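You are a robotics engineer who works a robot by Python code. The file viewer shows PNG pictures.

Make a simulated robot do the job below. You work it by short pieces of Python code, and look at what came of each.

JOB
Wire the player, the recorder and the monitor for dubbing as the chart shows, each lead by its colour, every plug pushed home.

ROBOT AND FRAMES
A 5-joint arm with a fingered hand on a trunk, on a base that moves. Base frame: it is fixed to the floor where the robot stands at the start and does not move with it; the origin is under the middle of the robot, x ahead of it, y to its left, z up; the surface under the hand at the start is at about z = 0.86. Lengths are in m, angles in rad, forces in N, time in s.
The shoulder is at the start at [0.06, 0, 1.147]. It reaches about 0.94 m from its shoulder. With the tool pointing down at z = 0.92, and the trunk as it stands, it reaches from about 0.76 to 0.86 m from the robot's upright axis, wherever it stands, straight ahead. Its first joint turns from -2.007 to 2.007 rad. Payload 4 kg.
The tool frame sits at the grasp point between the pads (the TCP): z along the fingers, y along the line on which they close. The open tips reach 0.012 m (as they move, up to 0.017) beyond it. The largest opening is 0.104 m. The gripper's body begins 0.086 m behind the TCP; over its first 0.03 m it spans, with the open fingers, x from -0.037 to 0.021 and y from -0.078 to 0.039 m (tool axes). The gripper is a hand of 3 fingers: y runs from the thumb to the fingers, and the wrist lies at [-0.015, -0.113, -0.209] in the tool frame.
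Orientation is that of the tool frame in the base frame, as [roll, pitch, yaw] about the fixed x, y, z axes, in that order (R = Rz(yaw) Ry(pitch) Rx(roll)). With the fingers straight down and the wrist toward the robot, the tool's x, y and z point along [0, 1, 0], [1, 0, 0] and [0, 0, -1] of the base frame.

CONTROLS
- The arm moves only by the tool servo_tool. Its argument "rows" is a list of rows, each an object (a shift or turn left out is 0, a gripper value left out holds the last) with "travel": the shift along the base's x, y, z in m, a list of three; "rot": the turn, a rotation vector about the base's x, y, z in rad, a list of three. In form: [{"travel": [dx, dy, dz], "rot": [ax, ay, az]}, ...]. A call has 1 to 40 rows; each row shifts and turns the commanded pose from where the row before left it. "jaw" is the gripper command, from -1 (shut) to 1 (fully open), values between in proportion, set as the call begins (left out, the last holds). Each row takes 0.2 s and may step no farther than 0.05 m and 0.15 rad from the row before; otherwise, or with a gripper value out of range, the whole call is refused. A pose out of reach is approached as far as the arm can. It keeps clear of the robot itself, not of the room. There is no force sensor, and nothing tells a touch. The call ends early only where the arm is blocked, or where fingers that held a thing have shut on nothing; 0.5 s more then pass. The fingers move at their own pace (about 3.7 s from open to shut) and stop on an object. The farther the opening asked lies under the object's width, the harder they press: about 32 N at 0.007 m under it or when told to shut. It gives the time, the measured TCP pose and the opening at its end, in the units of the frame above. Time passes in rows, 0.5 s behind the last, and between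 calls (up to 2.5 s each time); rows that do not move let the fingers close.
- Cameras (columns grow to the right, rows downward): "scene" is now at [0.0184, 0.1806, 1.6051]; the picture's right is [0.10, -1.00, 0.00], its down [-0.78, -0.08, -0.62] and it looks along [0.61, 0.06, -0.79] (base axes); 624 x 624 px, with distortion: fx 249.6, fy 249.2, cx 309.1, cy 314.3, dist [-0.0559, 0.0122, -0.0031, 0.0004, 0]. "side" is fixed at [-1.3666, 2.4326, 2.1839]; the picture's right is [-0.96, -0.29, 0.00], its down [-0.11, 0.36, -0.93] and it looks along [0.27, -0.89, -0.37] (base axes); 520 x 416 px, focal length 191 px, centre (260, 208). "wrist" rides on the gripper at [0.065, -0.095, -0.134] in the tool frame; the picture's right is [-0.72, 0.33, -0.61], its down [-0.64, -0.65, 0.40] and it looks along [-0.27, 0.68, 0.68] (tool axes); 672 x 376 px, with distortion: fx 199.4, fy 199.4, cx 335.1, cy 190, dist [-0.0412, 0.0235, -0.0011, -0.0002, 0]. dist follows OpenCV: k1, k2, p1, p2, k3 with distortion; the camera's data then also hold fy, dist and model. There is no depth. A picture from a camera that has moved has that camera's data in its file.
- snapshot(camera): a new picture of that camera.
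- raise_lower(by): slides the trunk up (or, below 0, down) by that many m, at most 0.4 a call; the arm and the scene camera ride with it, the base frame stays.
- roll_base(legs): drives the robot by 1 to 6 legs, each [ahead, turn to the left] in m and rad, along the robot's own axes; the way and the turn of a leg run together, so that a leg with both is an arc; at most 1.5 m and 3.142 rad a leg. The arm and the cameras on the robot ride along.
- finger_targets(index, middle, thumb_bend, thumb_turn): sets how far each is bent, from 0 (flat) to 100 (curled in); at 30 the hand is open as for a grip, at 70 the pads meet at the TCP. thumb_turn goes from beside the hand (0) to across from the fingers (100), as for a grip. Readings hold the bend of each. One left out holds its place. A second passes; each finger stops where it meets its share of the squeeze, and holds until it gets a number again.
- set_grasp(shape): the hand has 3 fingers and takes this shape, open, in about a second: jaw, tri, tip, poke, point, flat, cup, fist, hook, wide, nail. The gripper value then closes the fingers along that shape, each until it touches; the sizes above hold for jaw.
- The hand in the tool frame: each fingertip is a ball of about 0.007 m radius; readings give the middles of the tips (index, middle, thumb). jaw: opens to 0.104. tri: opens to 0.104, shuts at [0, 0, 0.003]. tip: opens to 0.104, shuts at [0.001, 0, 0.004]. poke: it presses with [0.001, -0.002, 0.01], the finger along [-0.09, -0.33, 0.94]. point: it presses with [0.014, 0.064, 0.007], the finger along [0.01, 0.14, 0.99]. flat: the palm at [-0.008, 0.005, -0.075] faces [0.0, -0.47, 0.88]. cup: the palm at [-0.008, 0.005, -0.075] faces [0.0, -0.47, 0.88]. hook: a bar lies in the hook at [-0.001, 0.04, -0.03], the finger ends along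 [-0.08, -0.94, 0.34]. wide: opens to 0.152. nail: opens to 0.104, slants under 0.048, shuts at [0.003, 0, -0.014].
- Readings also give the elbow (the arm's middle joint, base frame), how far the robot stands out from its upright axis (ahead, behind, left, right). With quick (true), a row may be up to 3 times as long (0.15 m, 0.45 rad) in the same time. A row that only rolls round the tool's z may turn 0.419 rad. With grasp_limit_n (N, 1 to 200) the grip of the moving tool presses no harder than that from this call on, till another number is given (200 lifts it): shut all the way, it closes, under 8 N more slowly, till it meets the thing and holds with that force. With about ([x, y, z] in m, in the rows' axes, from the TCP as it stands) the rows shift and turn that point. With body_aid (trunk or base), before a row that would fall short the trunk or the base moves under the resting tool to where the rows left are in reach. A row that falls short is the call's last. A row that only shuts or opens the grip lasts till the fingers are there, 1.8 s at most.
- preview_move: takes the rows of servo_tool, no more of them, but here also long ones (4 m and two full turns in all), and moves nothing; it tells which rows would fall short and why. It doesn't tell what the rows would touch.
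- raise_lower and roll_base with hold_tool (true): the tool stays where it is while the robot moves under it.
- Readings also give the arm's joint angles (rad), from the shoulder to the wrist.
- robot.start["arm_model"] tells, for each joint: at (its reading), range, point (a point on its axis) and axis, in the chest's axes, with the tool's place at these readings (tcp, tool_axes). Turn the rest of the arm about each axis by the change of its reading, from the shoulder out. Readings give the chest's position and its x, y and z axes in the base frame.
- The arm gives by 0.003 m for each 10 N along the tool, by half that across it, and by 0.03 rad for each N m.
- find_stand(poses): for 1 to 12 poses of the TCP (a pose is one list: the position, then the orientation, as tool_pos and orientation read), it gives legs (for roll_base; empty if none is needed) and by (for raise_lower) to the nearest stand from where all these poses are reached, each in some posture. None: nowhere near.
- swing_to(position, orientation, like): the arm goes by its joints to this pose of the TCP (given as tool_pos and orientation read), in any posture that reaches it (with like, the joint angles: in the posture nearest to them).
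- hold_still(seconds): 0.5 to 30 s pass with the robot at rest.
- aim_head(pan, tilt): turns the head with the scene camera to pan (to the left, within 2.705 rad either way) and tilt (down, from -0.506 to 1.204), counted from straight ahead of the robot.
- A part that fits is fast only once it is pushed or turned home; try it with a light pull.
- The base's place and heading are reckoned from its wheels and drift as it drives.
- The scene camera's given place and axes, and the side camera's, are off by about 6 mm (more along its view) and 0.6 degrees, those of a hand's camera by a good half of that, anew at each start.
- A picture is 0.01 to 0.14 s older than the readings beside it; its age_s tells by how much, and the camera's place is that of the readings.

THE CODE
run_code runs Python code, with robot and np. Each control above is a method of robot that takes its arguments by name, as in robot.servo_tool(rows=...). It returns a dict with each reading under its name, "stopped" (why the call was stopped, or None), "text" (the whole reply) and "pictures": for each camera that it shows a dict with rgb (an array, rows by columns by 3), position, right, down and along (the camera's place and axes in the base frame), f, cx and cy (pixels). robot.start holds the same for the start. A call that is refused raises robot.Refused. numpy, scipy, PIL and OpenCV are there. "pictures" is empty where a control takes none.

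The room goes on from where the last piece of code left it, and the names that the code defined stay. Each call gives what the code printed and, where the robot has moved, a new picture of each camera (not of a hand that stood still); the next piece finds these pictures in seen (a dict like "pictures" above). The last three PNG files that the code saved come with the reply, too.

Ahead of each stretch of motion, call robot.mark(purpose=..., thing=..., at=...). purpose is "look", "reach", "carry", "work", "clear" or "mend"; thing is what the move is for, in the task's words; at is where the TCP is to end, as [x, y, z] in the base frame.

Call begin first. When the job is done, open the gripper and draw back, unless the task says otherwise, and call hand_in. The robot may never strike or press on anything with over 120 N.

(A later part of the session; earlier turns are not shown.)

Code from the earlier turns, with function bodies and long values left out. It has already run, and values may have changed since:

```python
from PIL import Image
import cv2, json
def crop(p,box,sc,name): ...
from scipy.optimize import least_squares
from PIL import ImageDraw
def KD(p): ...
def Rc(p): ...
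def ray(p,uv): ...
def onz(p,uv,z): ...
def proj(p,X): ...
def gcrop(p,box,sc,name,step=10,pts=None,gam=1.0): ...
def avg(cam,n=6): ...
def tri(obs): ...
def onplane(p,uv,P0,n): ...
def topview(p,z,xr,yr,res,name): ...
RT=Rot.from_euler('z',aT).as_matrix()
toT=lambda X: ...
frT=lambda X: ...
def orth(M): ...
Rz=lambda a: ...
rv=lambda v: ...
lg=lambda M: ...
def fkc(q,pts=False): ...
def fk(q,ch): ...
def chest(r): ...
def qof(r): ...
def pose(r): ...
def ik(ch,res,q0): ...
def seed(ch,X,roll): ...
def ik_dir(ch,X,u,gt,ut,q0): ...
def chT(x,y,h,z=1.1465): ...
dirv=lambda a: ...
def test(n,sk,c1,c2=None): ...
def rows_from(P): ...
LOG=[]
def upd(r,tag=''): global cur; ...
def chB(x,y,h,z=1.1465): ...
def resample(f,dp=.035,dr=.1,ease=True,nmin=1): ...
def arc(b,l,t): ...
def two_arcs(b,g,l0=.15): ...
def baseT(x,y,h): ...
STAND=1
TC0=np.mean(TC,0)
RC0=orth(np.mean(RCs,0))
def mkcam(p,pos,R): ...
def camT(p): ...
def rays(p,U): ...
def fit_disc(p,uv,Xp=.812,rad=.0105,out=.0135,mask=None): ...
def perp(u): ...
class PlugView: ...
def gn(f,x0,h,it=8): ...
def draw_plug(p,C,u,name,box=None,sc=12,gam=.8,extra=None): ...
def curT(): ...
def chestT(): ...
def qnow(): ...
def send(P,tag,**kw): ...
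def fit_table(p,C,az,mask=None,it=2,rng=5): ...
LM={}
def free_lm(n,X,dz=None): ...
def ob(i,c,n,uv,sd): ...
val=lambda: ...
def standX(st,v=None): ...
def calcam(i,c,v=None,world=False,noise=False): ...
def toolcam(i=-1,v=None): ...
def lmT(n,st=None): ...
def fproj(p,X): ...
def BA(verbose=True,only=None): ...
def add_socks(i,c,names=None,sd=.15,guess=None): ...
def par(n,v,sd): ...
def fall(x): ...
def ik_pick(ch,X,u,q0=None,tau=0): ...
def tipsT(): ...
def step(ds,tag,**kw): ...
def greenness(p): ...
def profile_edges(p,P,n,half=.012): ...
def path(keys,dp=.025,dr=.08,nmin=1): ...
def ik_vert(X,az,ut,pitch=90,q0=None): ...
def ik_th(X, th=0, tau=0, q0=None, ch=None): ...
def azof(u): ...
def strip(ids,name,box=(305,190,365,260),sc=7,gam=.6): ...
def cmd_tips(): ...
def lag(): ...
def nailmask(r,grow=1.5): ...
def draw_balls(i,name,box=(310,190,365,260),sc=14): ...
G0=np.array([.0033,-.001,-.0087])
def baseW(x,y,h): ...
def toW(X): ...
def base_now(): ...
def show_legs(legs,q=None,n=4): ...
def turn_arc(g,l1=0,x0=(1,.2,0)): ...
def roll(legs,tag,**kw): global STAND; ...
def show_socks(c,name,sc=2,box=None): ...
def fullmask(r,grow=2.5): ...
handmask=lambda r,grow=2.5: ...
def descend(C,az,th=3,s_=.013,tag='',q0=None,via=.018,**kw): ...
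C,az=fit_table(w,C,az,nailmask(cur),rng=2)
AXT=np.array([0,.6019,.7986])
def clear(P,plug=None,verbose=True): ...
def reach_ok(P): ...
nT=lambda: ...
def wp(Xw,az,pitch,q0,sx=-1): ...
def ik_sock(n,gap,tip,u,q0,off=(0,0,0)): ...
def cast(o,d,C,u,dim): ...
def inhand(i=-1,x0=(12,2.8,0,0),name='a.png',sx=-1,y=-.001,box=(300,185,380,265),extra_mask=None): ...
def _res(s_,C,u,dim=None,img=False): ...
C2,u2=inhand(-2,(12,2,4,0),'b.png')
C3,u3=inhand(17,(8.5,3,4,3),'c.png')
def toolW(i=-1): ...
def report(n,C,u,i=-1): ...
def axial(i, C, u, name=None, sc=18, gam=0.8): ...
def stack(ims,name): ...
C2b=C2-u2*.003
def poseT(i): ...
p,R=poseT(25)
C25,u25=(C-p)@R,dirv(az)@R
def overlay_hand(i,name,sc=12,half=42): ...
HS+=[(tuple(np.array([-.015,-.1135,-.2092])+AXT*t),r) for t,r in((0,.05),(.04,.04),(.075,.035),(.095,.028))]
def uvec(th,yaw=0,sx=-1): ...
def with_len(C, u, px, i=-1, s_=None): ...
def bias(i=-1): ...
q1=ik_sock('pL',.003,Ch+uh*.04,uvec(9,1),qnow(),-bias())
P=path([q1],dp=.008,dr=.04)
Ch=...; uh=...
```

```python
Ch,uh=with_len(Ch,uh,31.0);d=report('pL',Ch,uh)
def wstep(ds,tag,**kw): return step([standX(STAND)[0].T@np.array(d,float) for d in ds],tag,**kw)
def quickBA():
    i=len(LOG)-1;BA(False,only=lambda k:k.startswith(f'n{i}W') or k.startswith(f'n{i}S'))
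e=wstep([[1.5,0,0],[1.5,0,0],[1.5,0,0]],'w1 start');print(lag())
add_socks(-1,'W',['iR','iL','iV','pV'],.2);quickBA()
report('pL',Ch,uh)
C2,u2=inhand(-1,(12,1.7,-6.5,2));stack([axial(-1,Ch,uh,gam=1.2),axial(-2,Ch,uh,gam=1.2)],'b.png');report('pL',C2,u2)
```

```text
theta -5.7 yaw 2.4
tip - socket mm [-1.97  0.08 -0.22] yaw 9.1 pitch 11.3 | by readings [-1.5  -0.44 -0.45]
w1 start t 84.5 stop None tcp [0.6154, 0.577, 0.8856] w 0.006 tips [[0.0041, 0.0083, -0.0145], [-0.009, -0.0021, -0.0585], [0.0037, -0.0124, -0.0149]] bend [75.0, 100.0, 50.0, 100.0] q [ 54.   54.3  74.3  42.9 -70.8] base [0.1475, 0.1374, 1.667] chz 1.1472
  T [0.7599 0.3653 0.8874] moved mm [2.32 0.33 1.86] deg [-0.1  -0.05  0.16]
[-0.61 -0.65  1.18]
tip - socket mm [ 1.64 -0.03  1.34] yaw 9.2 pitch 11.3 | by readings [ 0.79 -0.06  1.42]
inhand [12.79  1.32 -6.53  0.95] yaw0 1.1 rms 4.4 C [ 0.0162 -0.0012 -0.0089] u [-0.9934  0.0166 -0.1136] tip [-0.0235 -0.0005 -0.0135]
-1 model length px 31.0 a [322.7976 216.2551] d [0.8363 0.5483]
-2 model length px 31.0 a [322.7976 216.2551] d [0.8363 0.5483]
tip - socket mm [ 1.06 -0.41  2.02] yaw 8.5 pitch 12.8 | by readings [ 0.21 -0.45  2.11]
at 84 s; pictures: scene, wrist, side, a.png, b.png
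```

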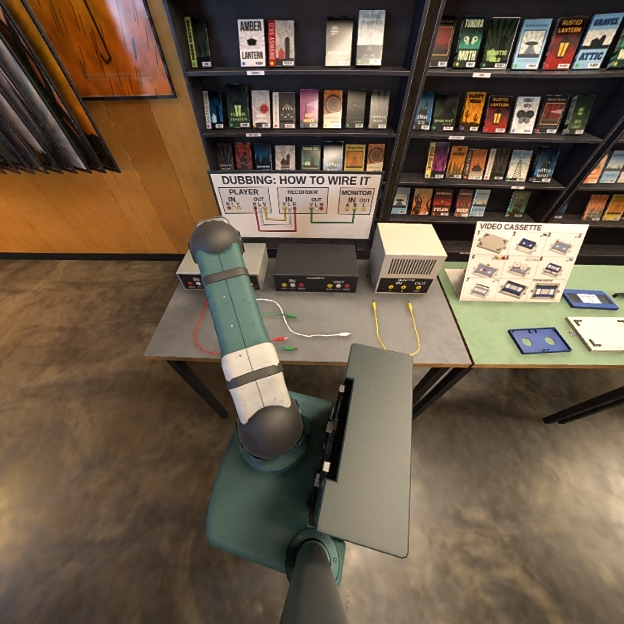

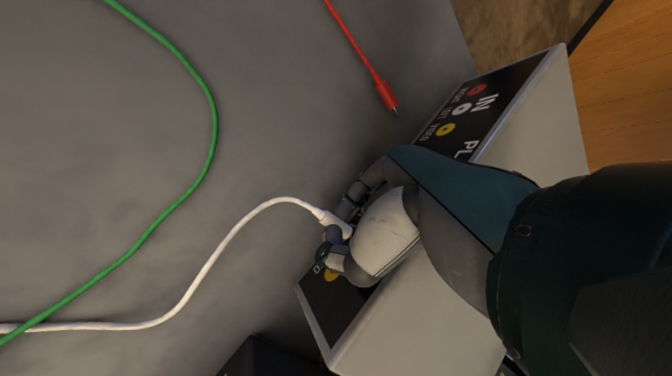

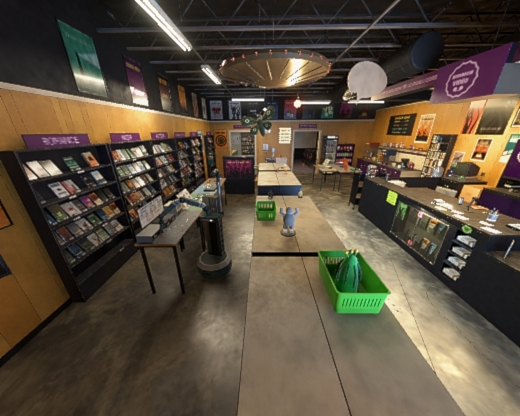

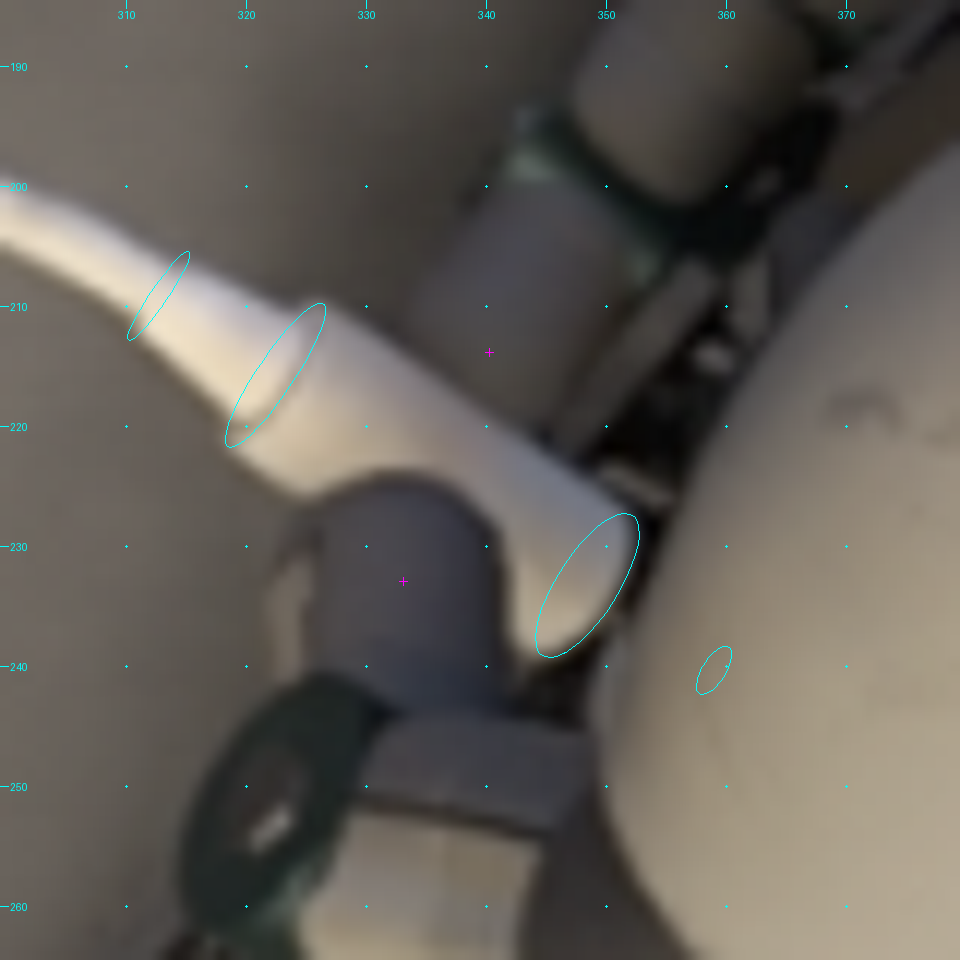

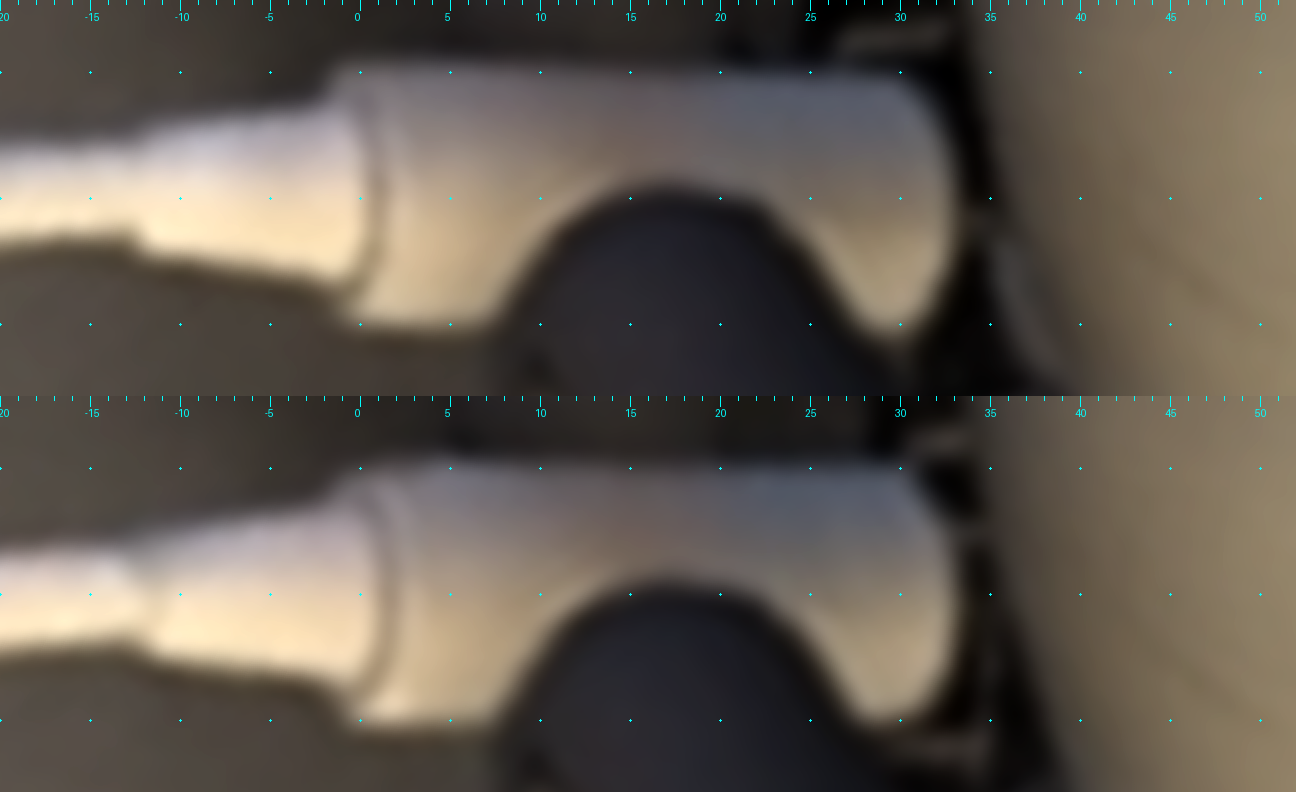

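```python
e=wstep([[0,.3,-1.2],[.8,0,-.8],[1.2,0,0]],'w1 start2');print(lag())
add_socks(-1,'W',['iR','iL','iV','pV'],.2);quickBA()
report('pL',C2,u2)
C2,u2=inhand(-1,(12.8,1.4,-6.5,1));stack([axial(-1,Ch,uh,gam=1.2),axial(-2,Ch,uh,gam=1.2)],'b.png');report('pL',C2,u2)
```

```text
w1 start2 t 85.3 stop None tcp [0.6174, 0.5761, 0.8852] w 0.0063 tips [[0.0041, 0.0083, -0.0145], [-0.009, -0.0021, -0.0585], [0.0031, -0.0126, -0.0148]] bend [75.0, 100.0, 50.0, 100.0] q [ 54.   54.6  73.8  43.  -70.9] base [0.1475, 0.1374, 1.667] chz 1.1472
  T [0.7626 0.3669 0.8842] moved mm [ 2.74  1.58 -3.28] deg [ 0.1   0.06 -0.12]
[-0.09  0.37 -0.02]
tip - socket mm [ 3.09  0.38 -0.54] yaw 8.4 pitch 12.8 | by readings [ 3.01  1.01 -1.17]
inhand [13.8   1.1  -7.1   1.65] yaw0 2.7 rms 5.3 C [ 0.0172 -0.0014 -0.0089] u [-0.9919  0.0288 -0.1236] tip [-0.0225 -0.0002 -0.0138]
-1 model length px 31.0 a [322.7976 216.2551] d [0.8363 0.5483]
-2 model length px 31.0 a [322.7976 216.2551] d [0.8363 0.5483]
tip - socket mm [ 2.02  0.76 -0.55] yaw 9.3 pitch 12.9 | by readings [ 1.94  1.39 -1.19]
at 85 s; pictures: scene, wrist, side, a.png, b.png
```

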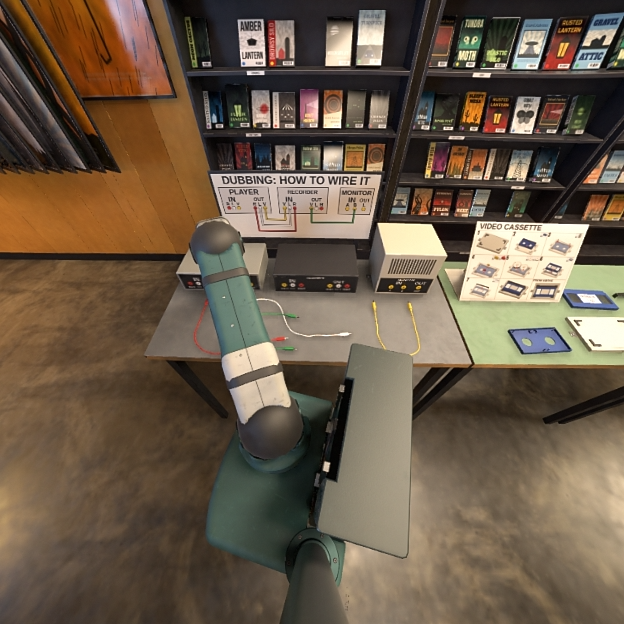

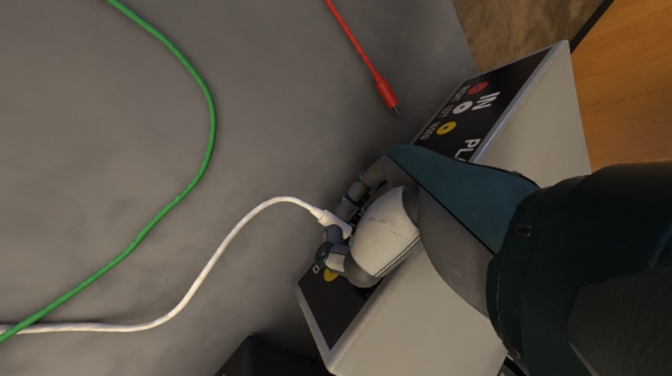

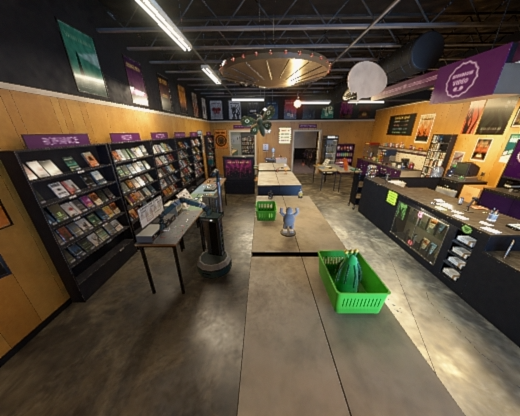

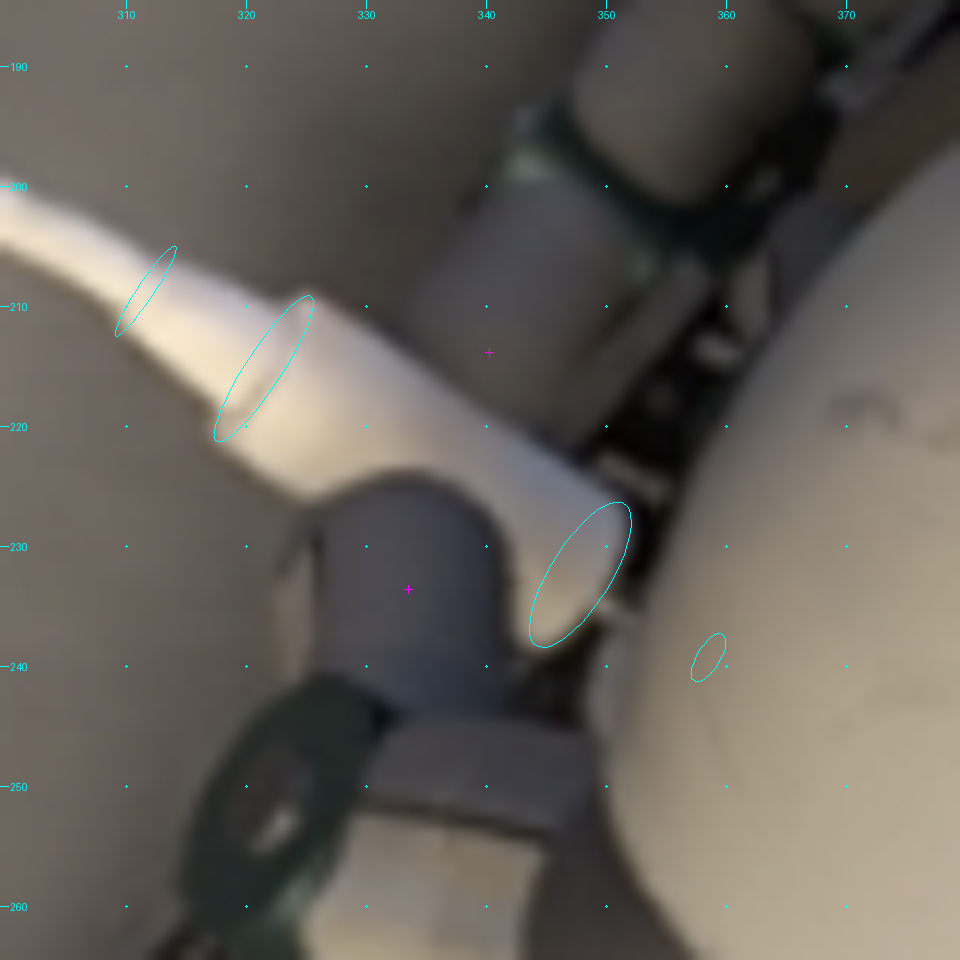

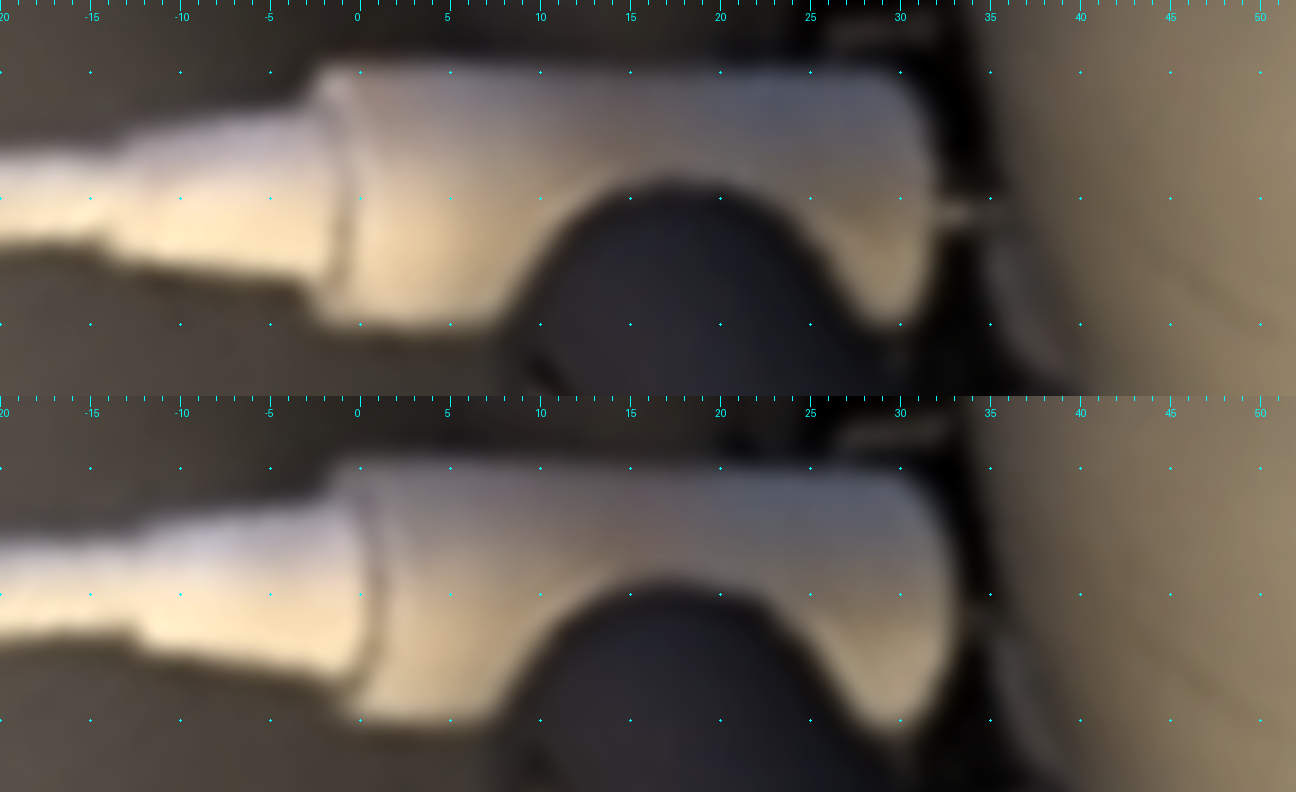

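```python
C2,u2=with_len(C2,u2,32.1);d=report('pL',C2,u2)
def gpt(C,u): return C+u*(.0035-C[0])/u[0]
Gt=gpt(C2,u2);p,R=toolW();gw=p+R@Gt-LM['pL'](val());print('grip - socket',gw*1e3,bias()*1e3)
q1=ik_sock('pL',-gw[0]-.0003,Gt,uvec(12,1),qnow(),-bias());P=path([q1],dp=.002,dr=.04)
if clear(P)>.0005 and reach_ok(P):
    e=send(P,'w1 straighten');print(lag())
    add_socks(-1,'W',['iR','iL','iV','pV'],.2);quickBA()
    C2,u2=inhand(-1,(13.8,1.4,8,1));stack([axial(-1,C2,u2,gam=1.2)],'b.png');report('pL',C2,u2)
    p,R=toolW();print('grip - socket',(p+R@gpt(C2,u2)-LM['pL'](val()))*1e3)
```

```text
theta -10.9 yaw -1.1
tip - socket mm [1.46 0.66 1.53] yaw 9.3 pitch 17.6 | by readings [1.39 1.29 0.89]
grip - socket [-23.1912  -3.3663  -6.3823] [ 0.0867 -0.6138  0.6246]
clear {'player': (1, 0, 12), 'table': (21, 0, 1)}
w1 straighten t 86.6 stop None tcp [0.6161, 0.5811, 0.8904] w 0.0062 tips [[0.0034, 0.0091, -0.014], [-0.009, -0.0021, -0.0585], [0.0031, -0.0126, -0.0148]] bend [75.0, 100.0, 50.0, 100.0] q [ 53.8  52.7  76.8  39.5 -73. ] base [0.1475, 0.1374, 1.667] chz 1.1472
  n 5 T [0.7635 0.3689 0.8916] err mm [ 0.11 -1.64  0.85] deg [-0.04  0.2   0.37]
[ 0.41 -1.21  0.65]
inhand [14.08  1.25  9.21  3.89] yaw0 0.8 rms 4.8 C [ 0.0174 -0.002  -0.0127] u [-0.9848  0.0678  0.1596] tip [-0.022   0.0008 -0.0063]
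-1 model length px 28.19 a [323.6253 214.0527] d [0.7452 0.6668]
tip - socket mm [3.16 0.36 0.01] yaw 4.3 pitch 0.6 | by readings [2.98 0.81 0.37]
grip - socket [-22.6855  -1.5594  -0.2379]
at 87 s; pictures: scene, wrist, side, a.png, b.png
```

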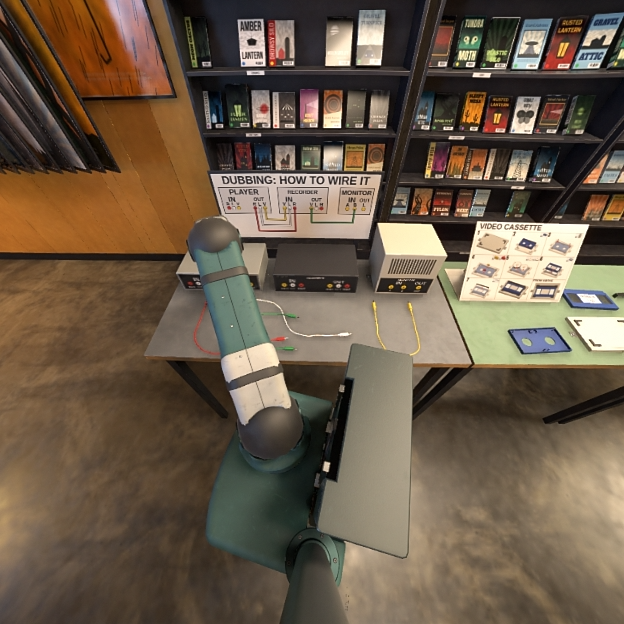

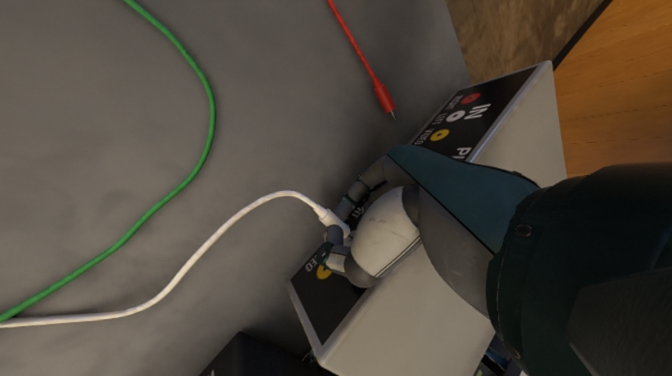

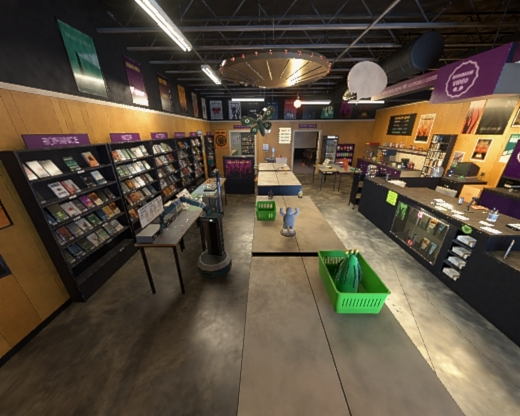

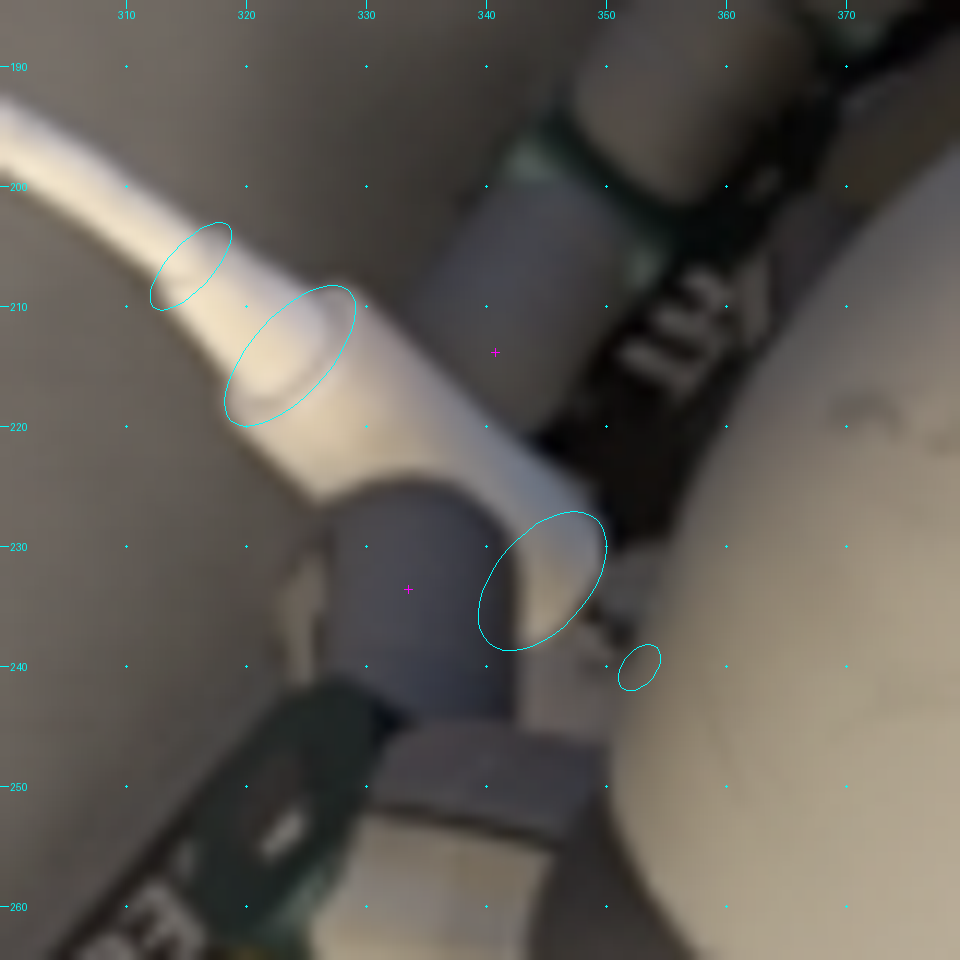

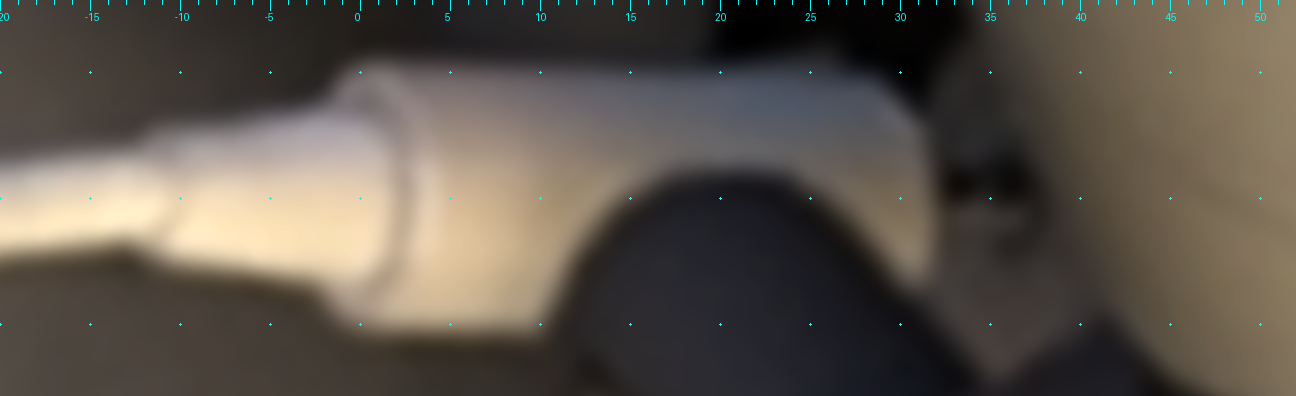

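```python
Gt=gpt(C2,u2)
qa=ik_sock('pL',.020,Gt,uvec(20,2),qnow(),-bias());q1=ik_sock('pL',.0165,Gt,uvec(23,2),qa,-bias());P=path([qa,q1],dp=.0025,dr=.04)
if clear(P)>-.0005 and reach_ok(P):
    e=send(P,'w1 push',jaw=-1,grasp_limit_n=10);print(lag())
    add_socks(-1,'W',['iR','iL','iV'],.2);quickBA()
    C2,u2=inhand(-1,(14,1.3,22,2));stack([axial(-1,C2,u2,gam=1.)],'b.png');report('pL',C2,u2)
    p,R=toolW();print('grip - socket',(p+R@gpt(C2,u2)-LM['pL'](val()))*1e3)
```

```text
clear {'player': (1, 7, 5), 'table': (29, 0, 1)}
w1 push t 88.7 stop None tcp [0.6231, 0.5848, 0.8906] w 0.0054 tips [[0.0052, 0.0094, -0.0133], [-0.009, -0.0021, -0.0585], [0.0031, -0.0126, -0.0148]] bend [75.0, 100.0, 50.0, 100.0] q [ 53.6  48.2  87.4  23.  -77.7] base [0.1475, 0.1374, 1.667] chz 1.1472
  n 7 T [0.7704 0.371  0.8917] err mm [-1.03 -0.42 -1.11] deg [ 0.22  0.01 -0.12]
[-0.99 -1.37 -0.48]
inhand [14.83  1.1  19.52  1.94] yaw0 5.5 rms 5.9 C [ 0.0175 -0.0015 -0.0156] u [-0.942   0.0339  0.3339] tip [-0.0202 -0.0001 -0.0022]
-1 model length px 26.27 a [325.7161 212.4174] d [0.6187 0.7856]
tip - socket mm [7.1  0.7  0.43] yaw 1.6 pitch 3.0 | by readings [7.36 0.76 0.71]
grip - socket [-18.0258   0.0088  -0.8981]
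at 89 s; pictures: scene, wrist, side, a.png, b.png
```

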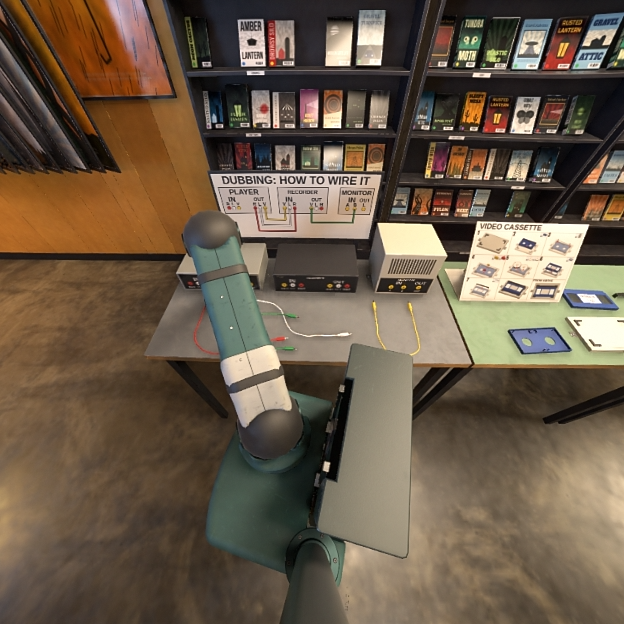

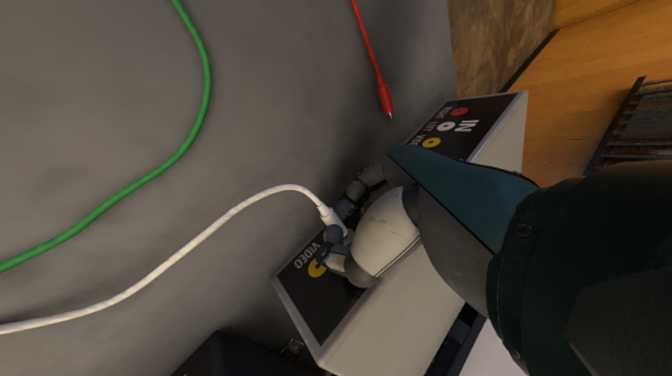

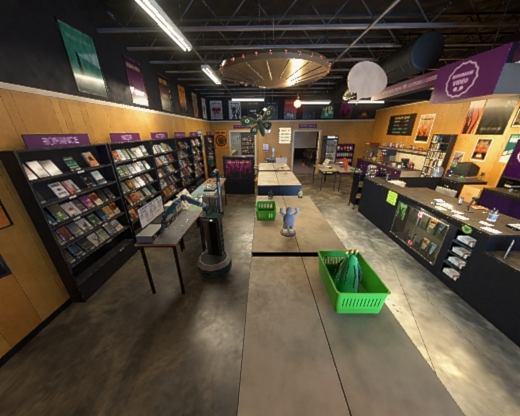

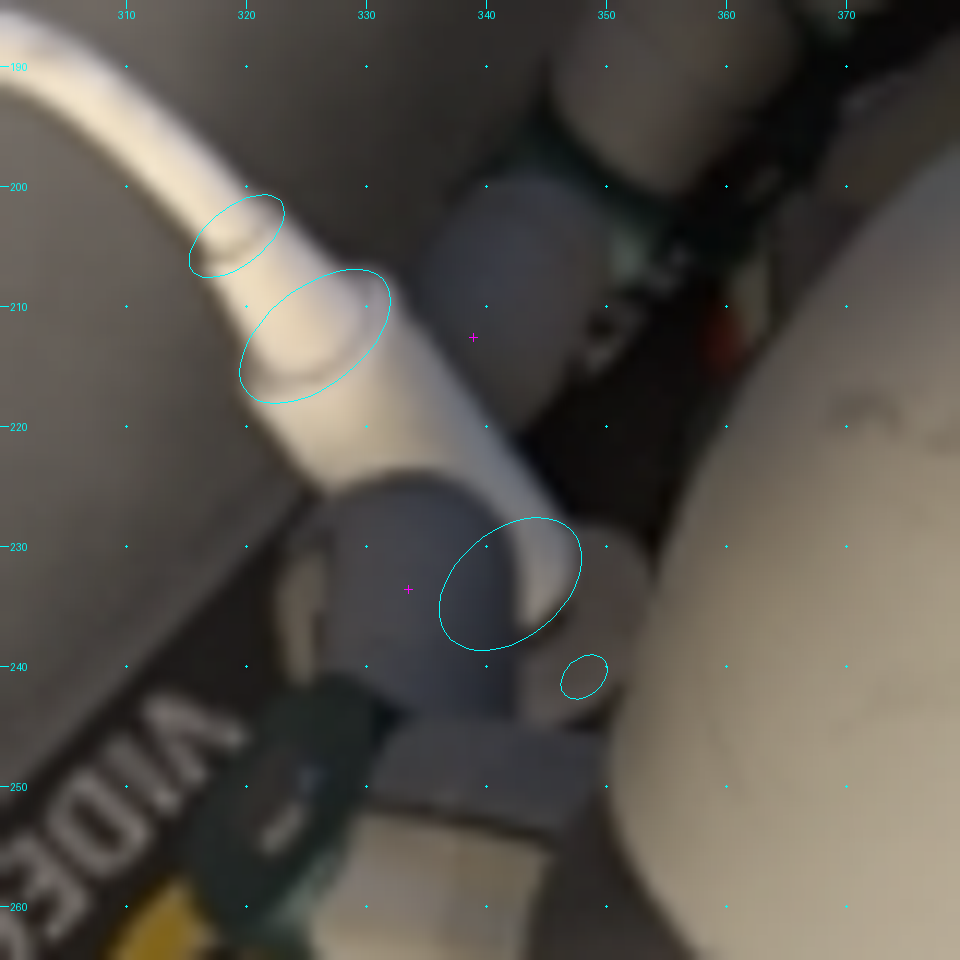

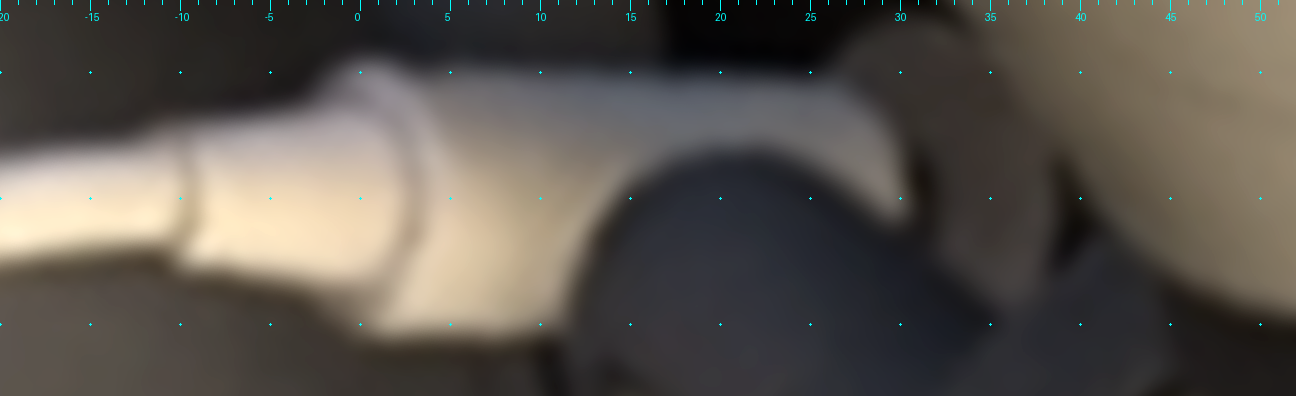

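```python
Gt=gpt(C2,u2)
def seated(n,i=-1,name='a.png',gap0=0.,mask=None,sc=12):
    # fit only how far out the plug stands, and small side shifts
    c=calcam(i,'W',None,True,True);S=LM[n](val());u=np.array([1.,0,0]);m=nailmask(LOG[i]['r']) if mask is None else mask
    a=np.cross(u,S-c['position']);a/=np.linalg.norm(a)
    def mk(x):v=u+a*np.radians(x[2]);v/=np.linalg.norm(v);return S+a*x[1]*1e-3-v*(.028+x[0]*1e-3),v
    x=np.array([gap0,0,0.]);V=PlugView(c,*mk(x),m,pad=5);x=min([x+[g,l,0] for g in np.arange(-4,6,1.) for l in(-1,0,1)],key=lambda x:np.sum(V.res(*mk(x))**2))
    V=PlugView(c,*mk(x),m,pad=3);x,sd,rms=gn(lambda x:V.res(*mk(x)),x,[.2,.2,.7]);print(n,'gap mm, side mm, tilt deg',x.round(2),'rms',round(rms,1))
    draw_plug(c,*mk(x),name,sc=sc,extra=proj(c,S+.0097*np.array([[0,np.cos(t),np.sin(t)] for t in np.linspace(0,6.28,13)])));return x
qa=ik_sock('pL',.015,Gt,uvec(31,2),qnow(),-bias());q1=ik_sock('pL',.0112,Gt,uvec(34,2),qa,-bias());P=path([qa,q1],dp=.0025,dr=.04)
if clear(P)>-.001 and reach_ok(P):
    e=send(P,'w1 home',jaw=-1,grasp_limit_n=12);print(lag())
    add_socks(-1,'W',['iR','iL'],.2);quickBA()
    C2,u2=inhand(-1,(15.5,1.3,32,2),'c.png');stack([axial(-1,C2,u2,gam=1.)],'b.png');report('pL',C2,u2)
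    p,R=toolW();print('grip - socket',(p+R@gpt(C2,u2)-LM['pL'](val()))*1e3);seated('pL')
```

```text
clear {'player': (-1, 7, 5), 'table': (28, 0, 1)}
w1 home t 90.4 stop None tcp [0.6301, 0.5905, 0.8941] w 0.0063 tips [[0.0035, 0.0079, -0.0133], [-0.009, -0.0021, -0.0585], [0.0041, -0.0147, -0.0149]] bend [75.0, 100.0, 50.0, 100.0] q [ 53.5  45.6  95.3   8.2 -83.9] base [0.1475, 0.1374, 1.667] chz 1.1461
  n 7 T [0.7785 0.374  0.8957] err mm [-0.13  1.87  1.84] deg [-0.01 -0.22  0.38]
[-0.76 -0.33  1.52]
inhand [19.45  4.52 30.9   0.49] yaw0 -1.5 rms 6.3 C [ 0.0202 -0.0012 -0.0172] u [-0.8581  0.0085  0.5135] tip [-0.0141 -0.0008  0.0034]
-1 model length px 24.28 a [324.5271 209.4214] d [0.4463 0.8949]
tip - socket mm [11.07  0.66  0.55] yaw 0.5 pitch 3.6 | by readings [11.36  0.67  0.93]
grip - socket [-9.4337  0.4641 -0.7579]
pL gap mm, side mm, tilt deg [2.69 0.52 1.99] rms 6.6
at 91 s; pictures: scene, wrist, side, c.png, b.png, a.png
```

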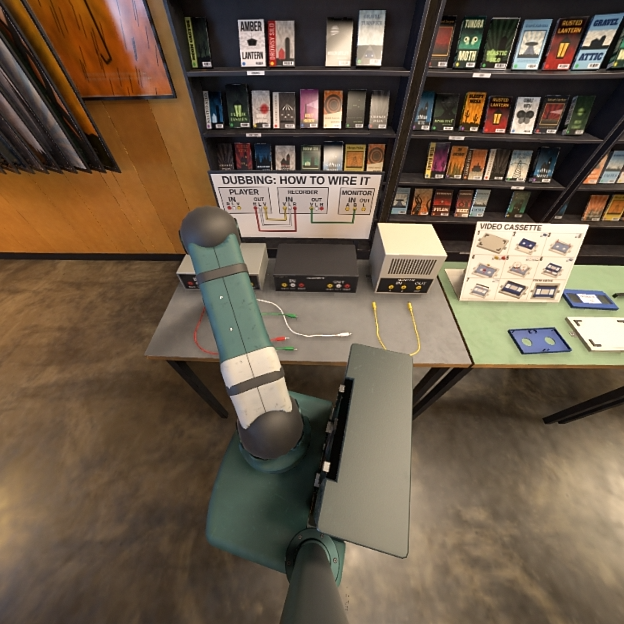

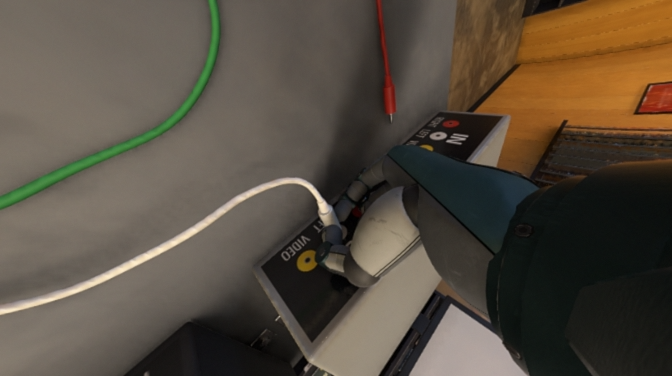

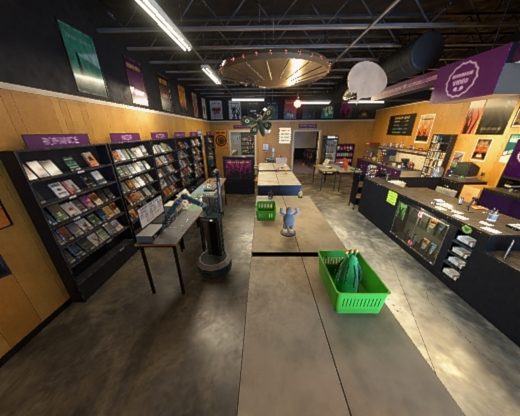

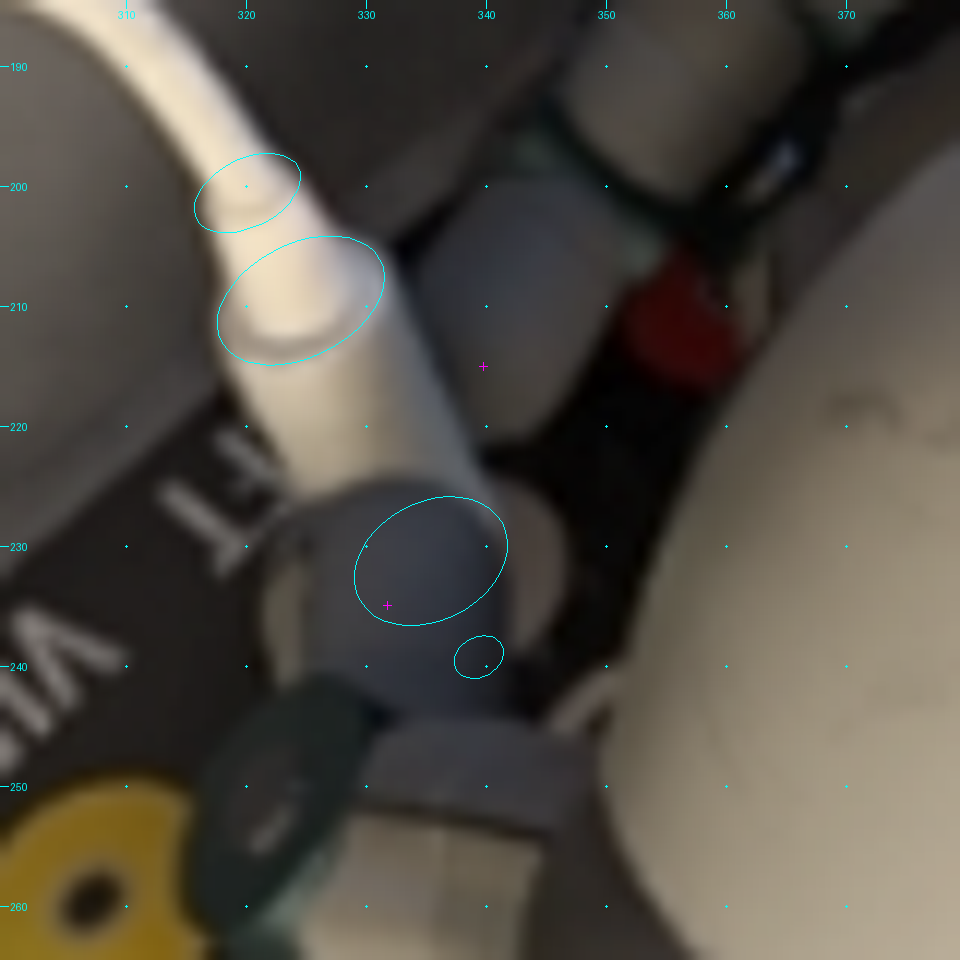

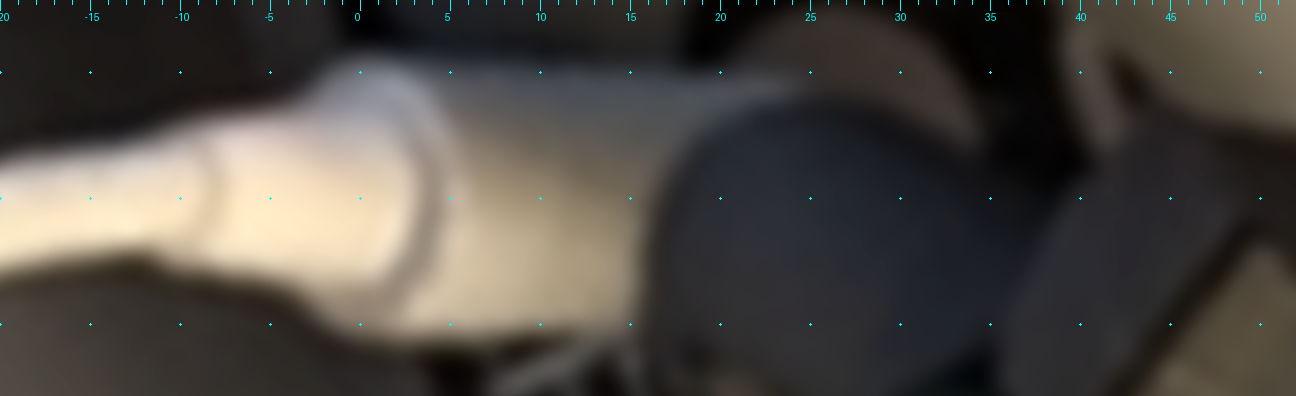

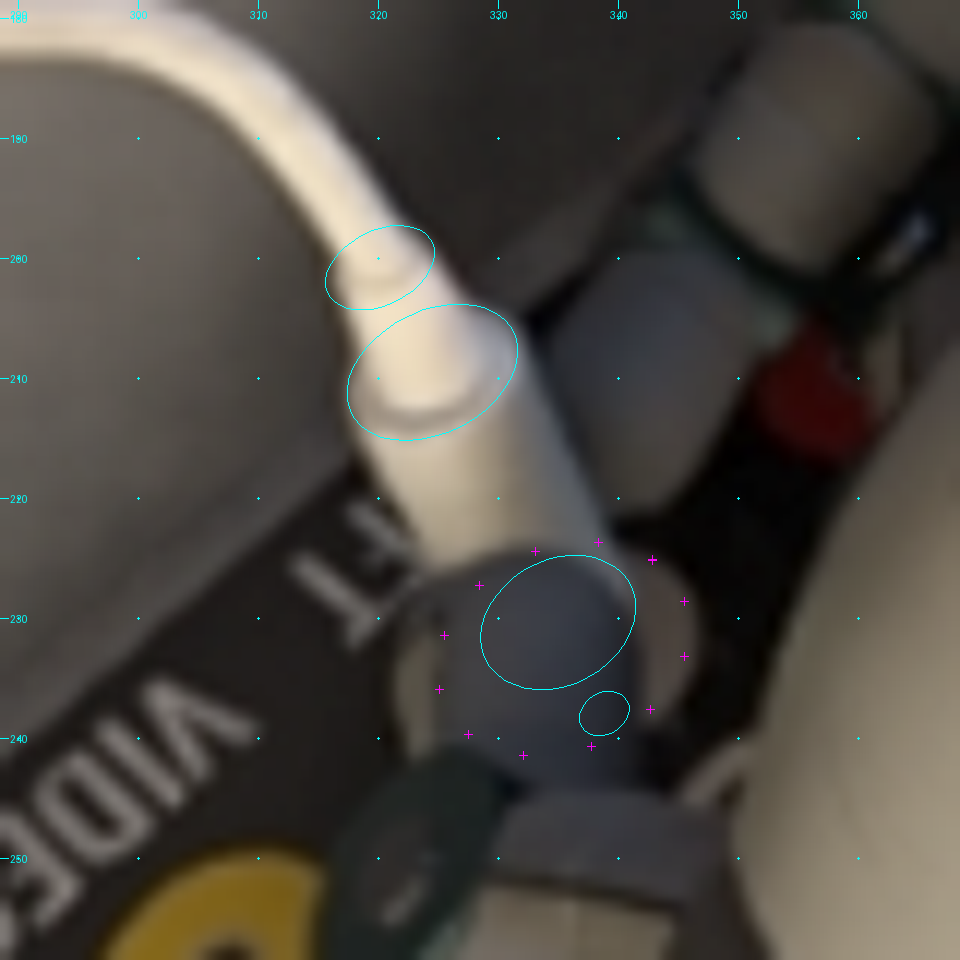

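```python
GB=np.array([.0035,-.001,-.0125])
q1=ik_sock('pL',.037,GB,uvec(32,0),qnow(),-bias());P=path([q1],dp=.009,dr=.04);P=[P[0]]+P
if clear(P)>-.003 and reach_ok(P):
    e=send(P,'w1 back',jaw=-.68);print(lag())
    add_socks(-1,'W',['iR','iL','pV'],.2);quickBA();seated('pL',gap0=2);show_socks('W','b.png')
    p,R=toolW();print('grip - socket',(p+R@GB-LM['pL'](val()))*1e3)
```

```text
clear {'player': (0, 0, 5), 'table': (27, 5, 1)}
w1 back t 92.7 stop None tcp [0.6082, 0.5799, 0.8922] w 0.0166 tips [[0.0031, 0.0152, -0.0138], [-0.009, -0.0037, -0.0475], [0.0029, -0.0164, -0.015]] bend [73.0, 93.0, 50.0, 100.0] q [ 53.   44.   97.9  10.3 -83.4] base [0.1475, 0.1374, 1.667] chz 1.1463
  n 5 T [0.7555 0.3702 0.8932] err mm [ 1.91 -0.59  0.95] deg [ 0.4  -0.06 -0.31]
[ 0.83 -0.49  2.32]
pL gap mm, side mm, tilt deg [4.37 0.7  3.36] rms 5.2
W {'pR': [369.4, 223.0], 'pL': [346.3, 245.8], 'pV': [319.9, 271.6], 'iR': [454.6, 138.1], 'iL': [442.3, 150.3], 'iV': [428.7, 164.0]}
grip - socket [-34.8684  -0.8564   0.499 ]
at 93 s; pictures: scene, wrist, side, a.png, b.png
```

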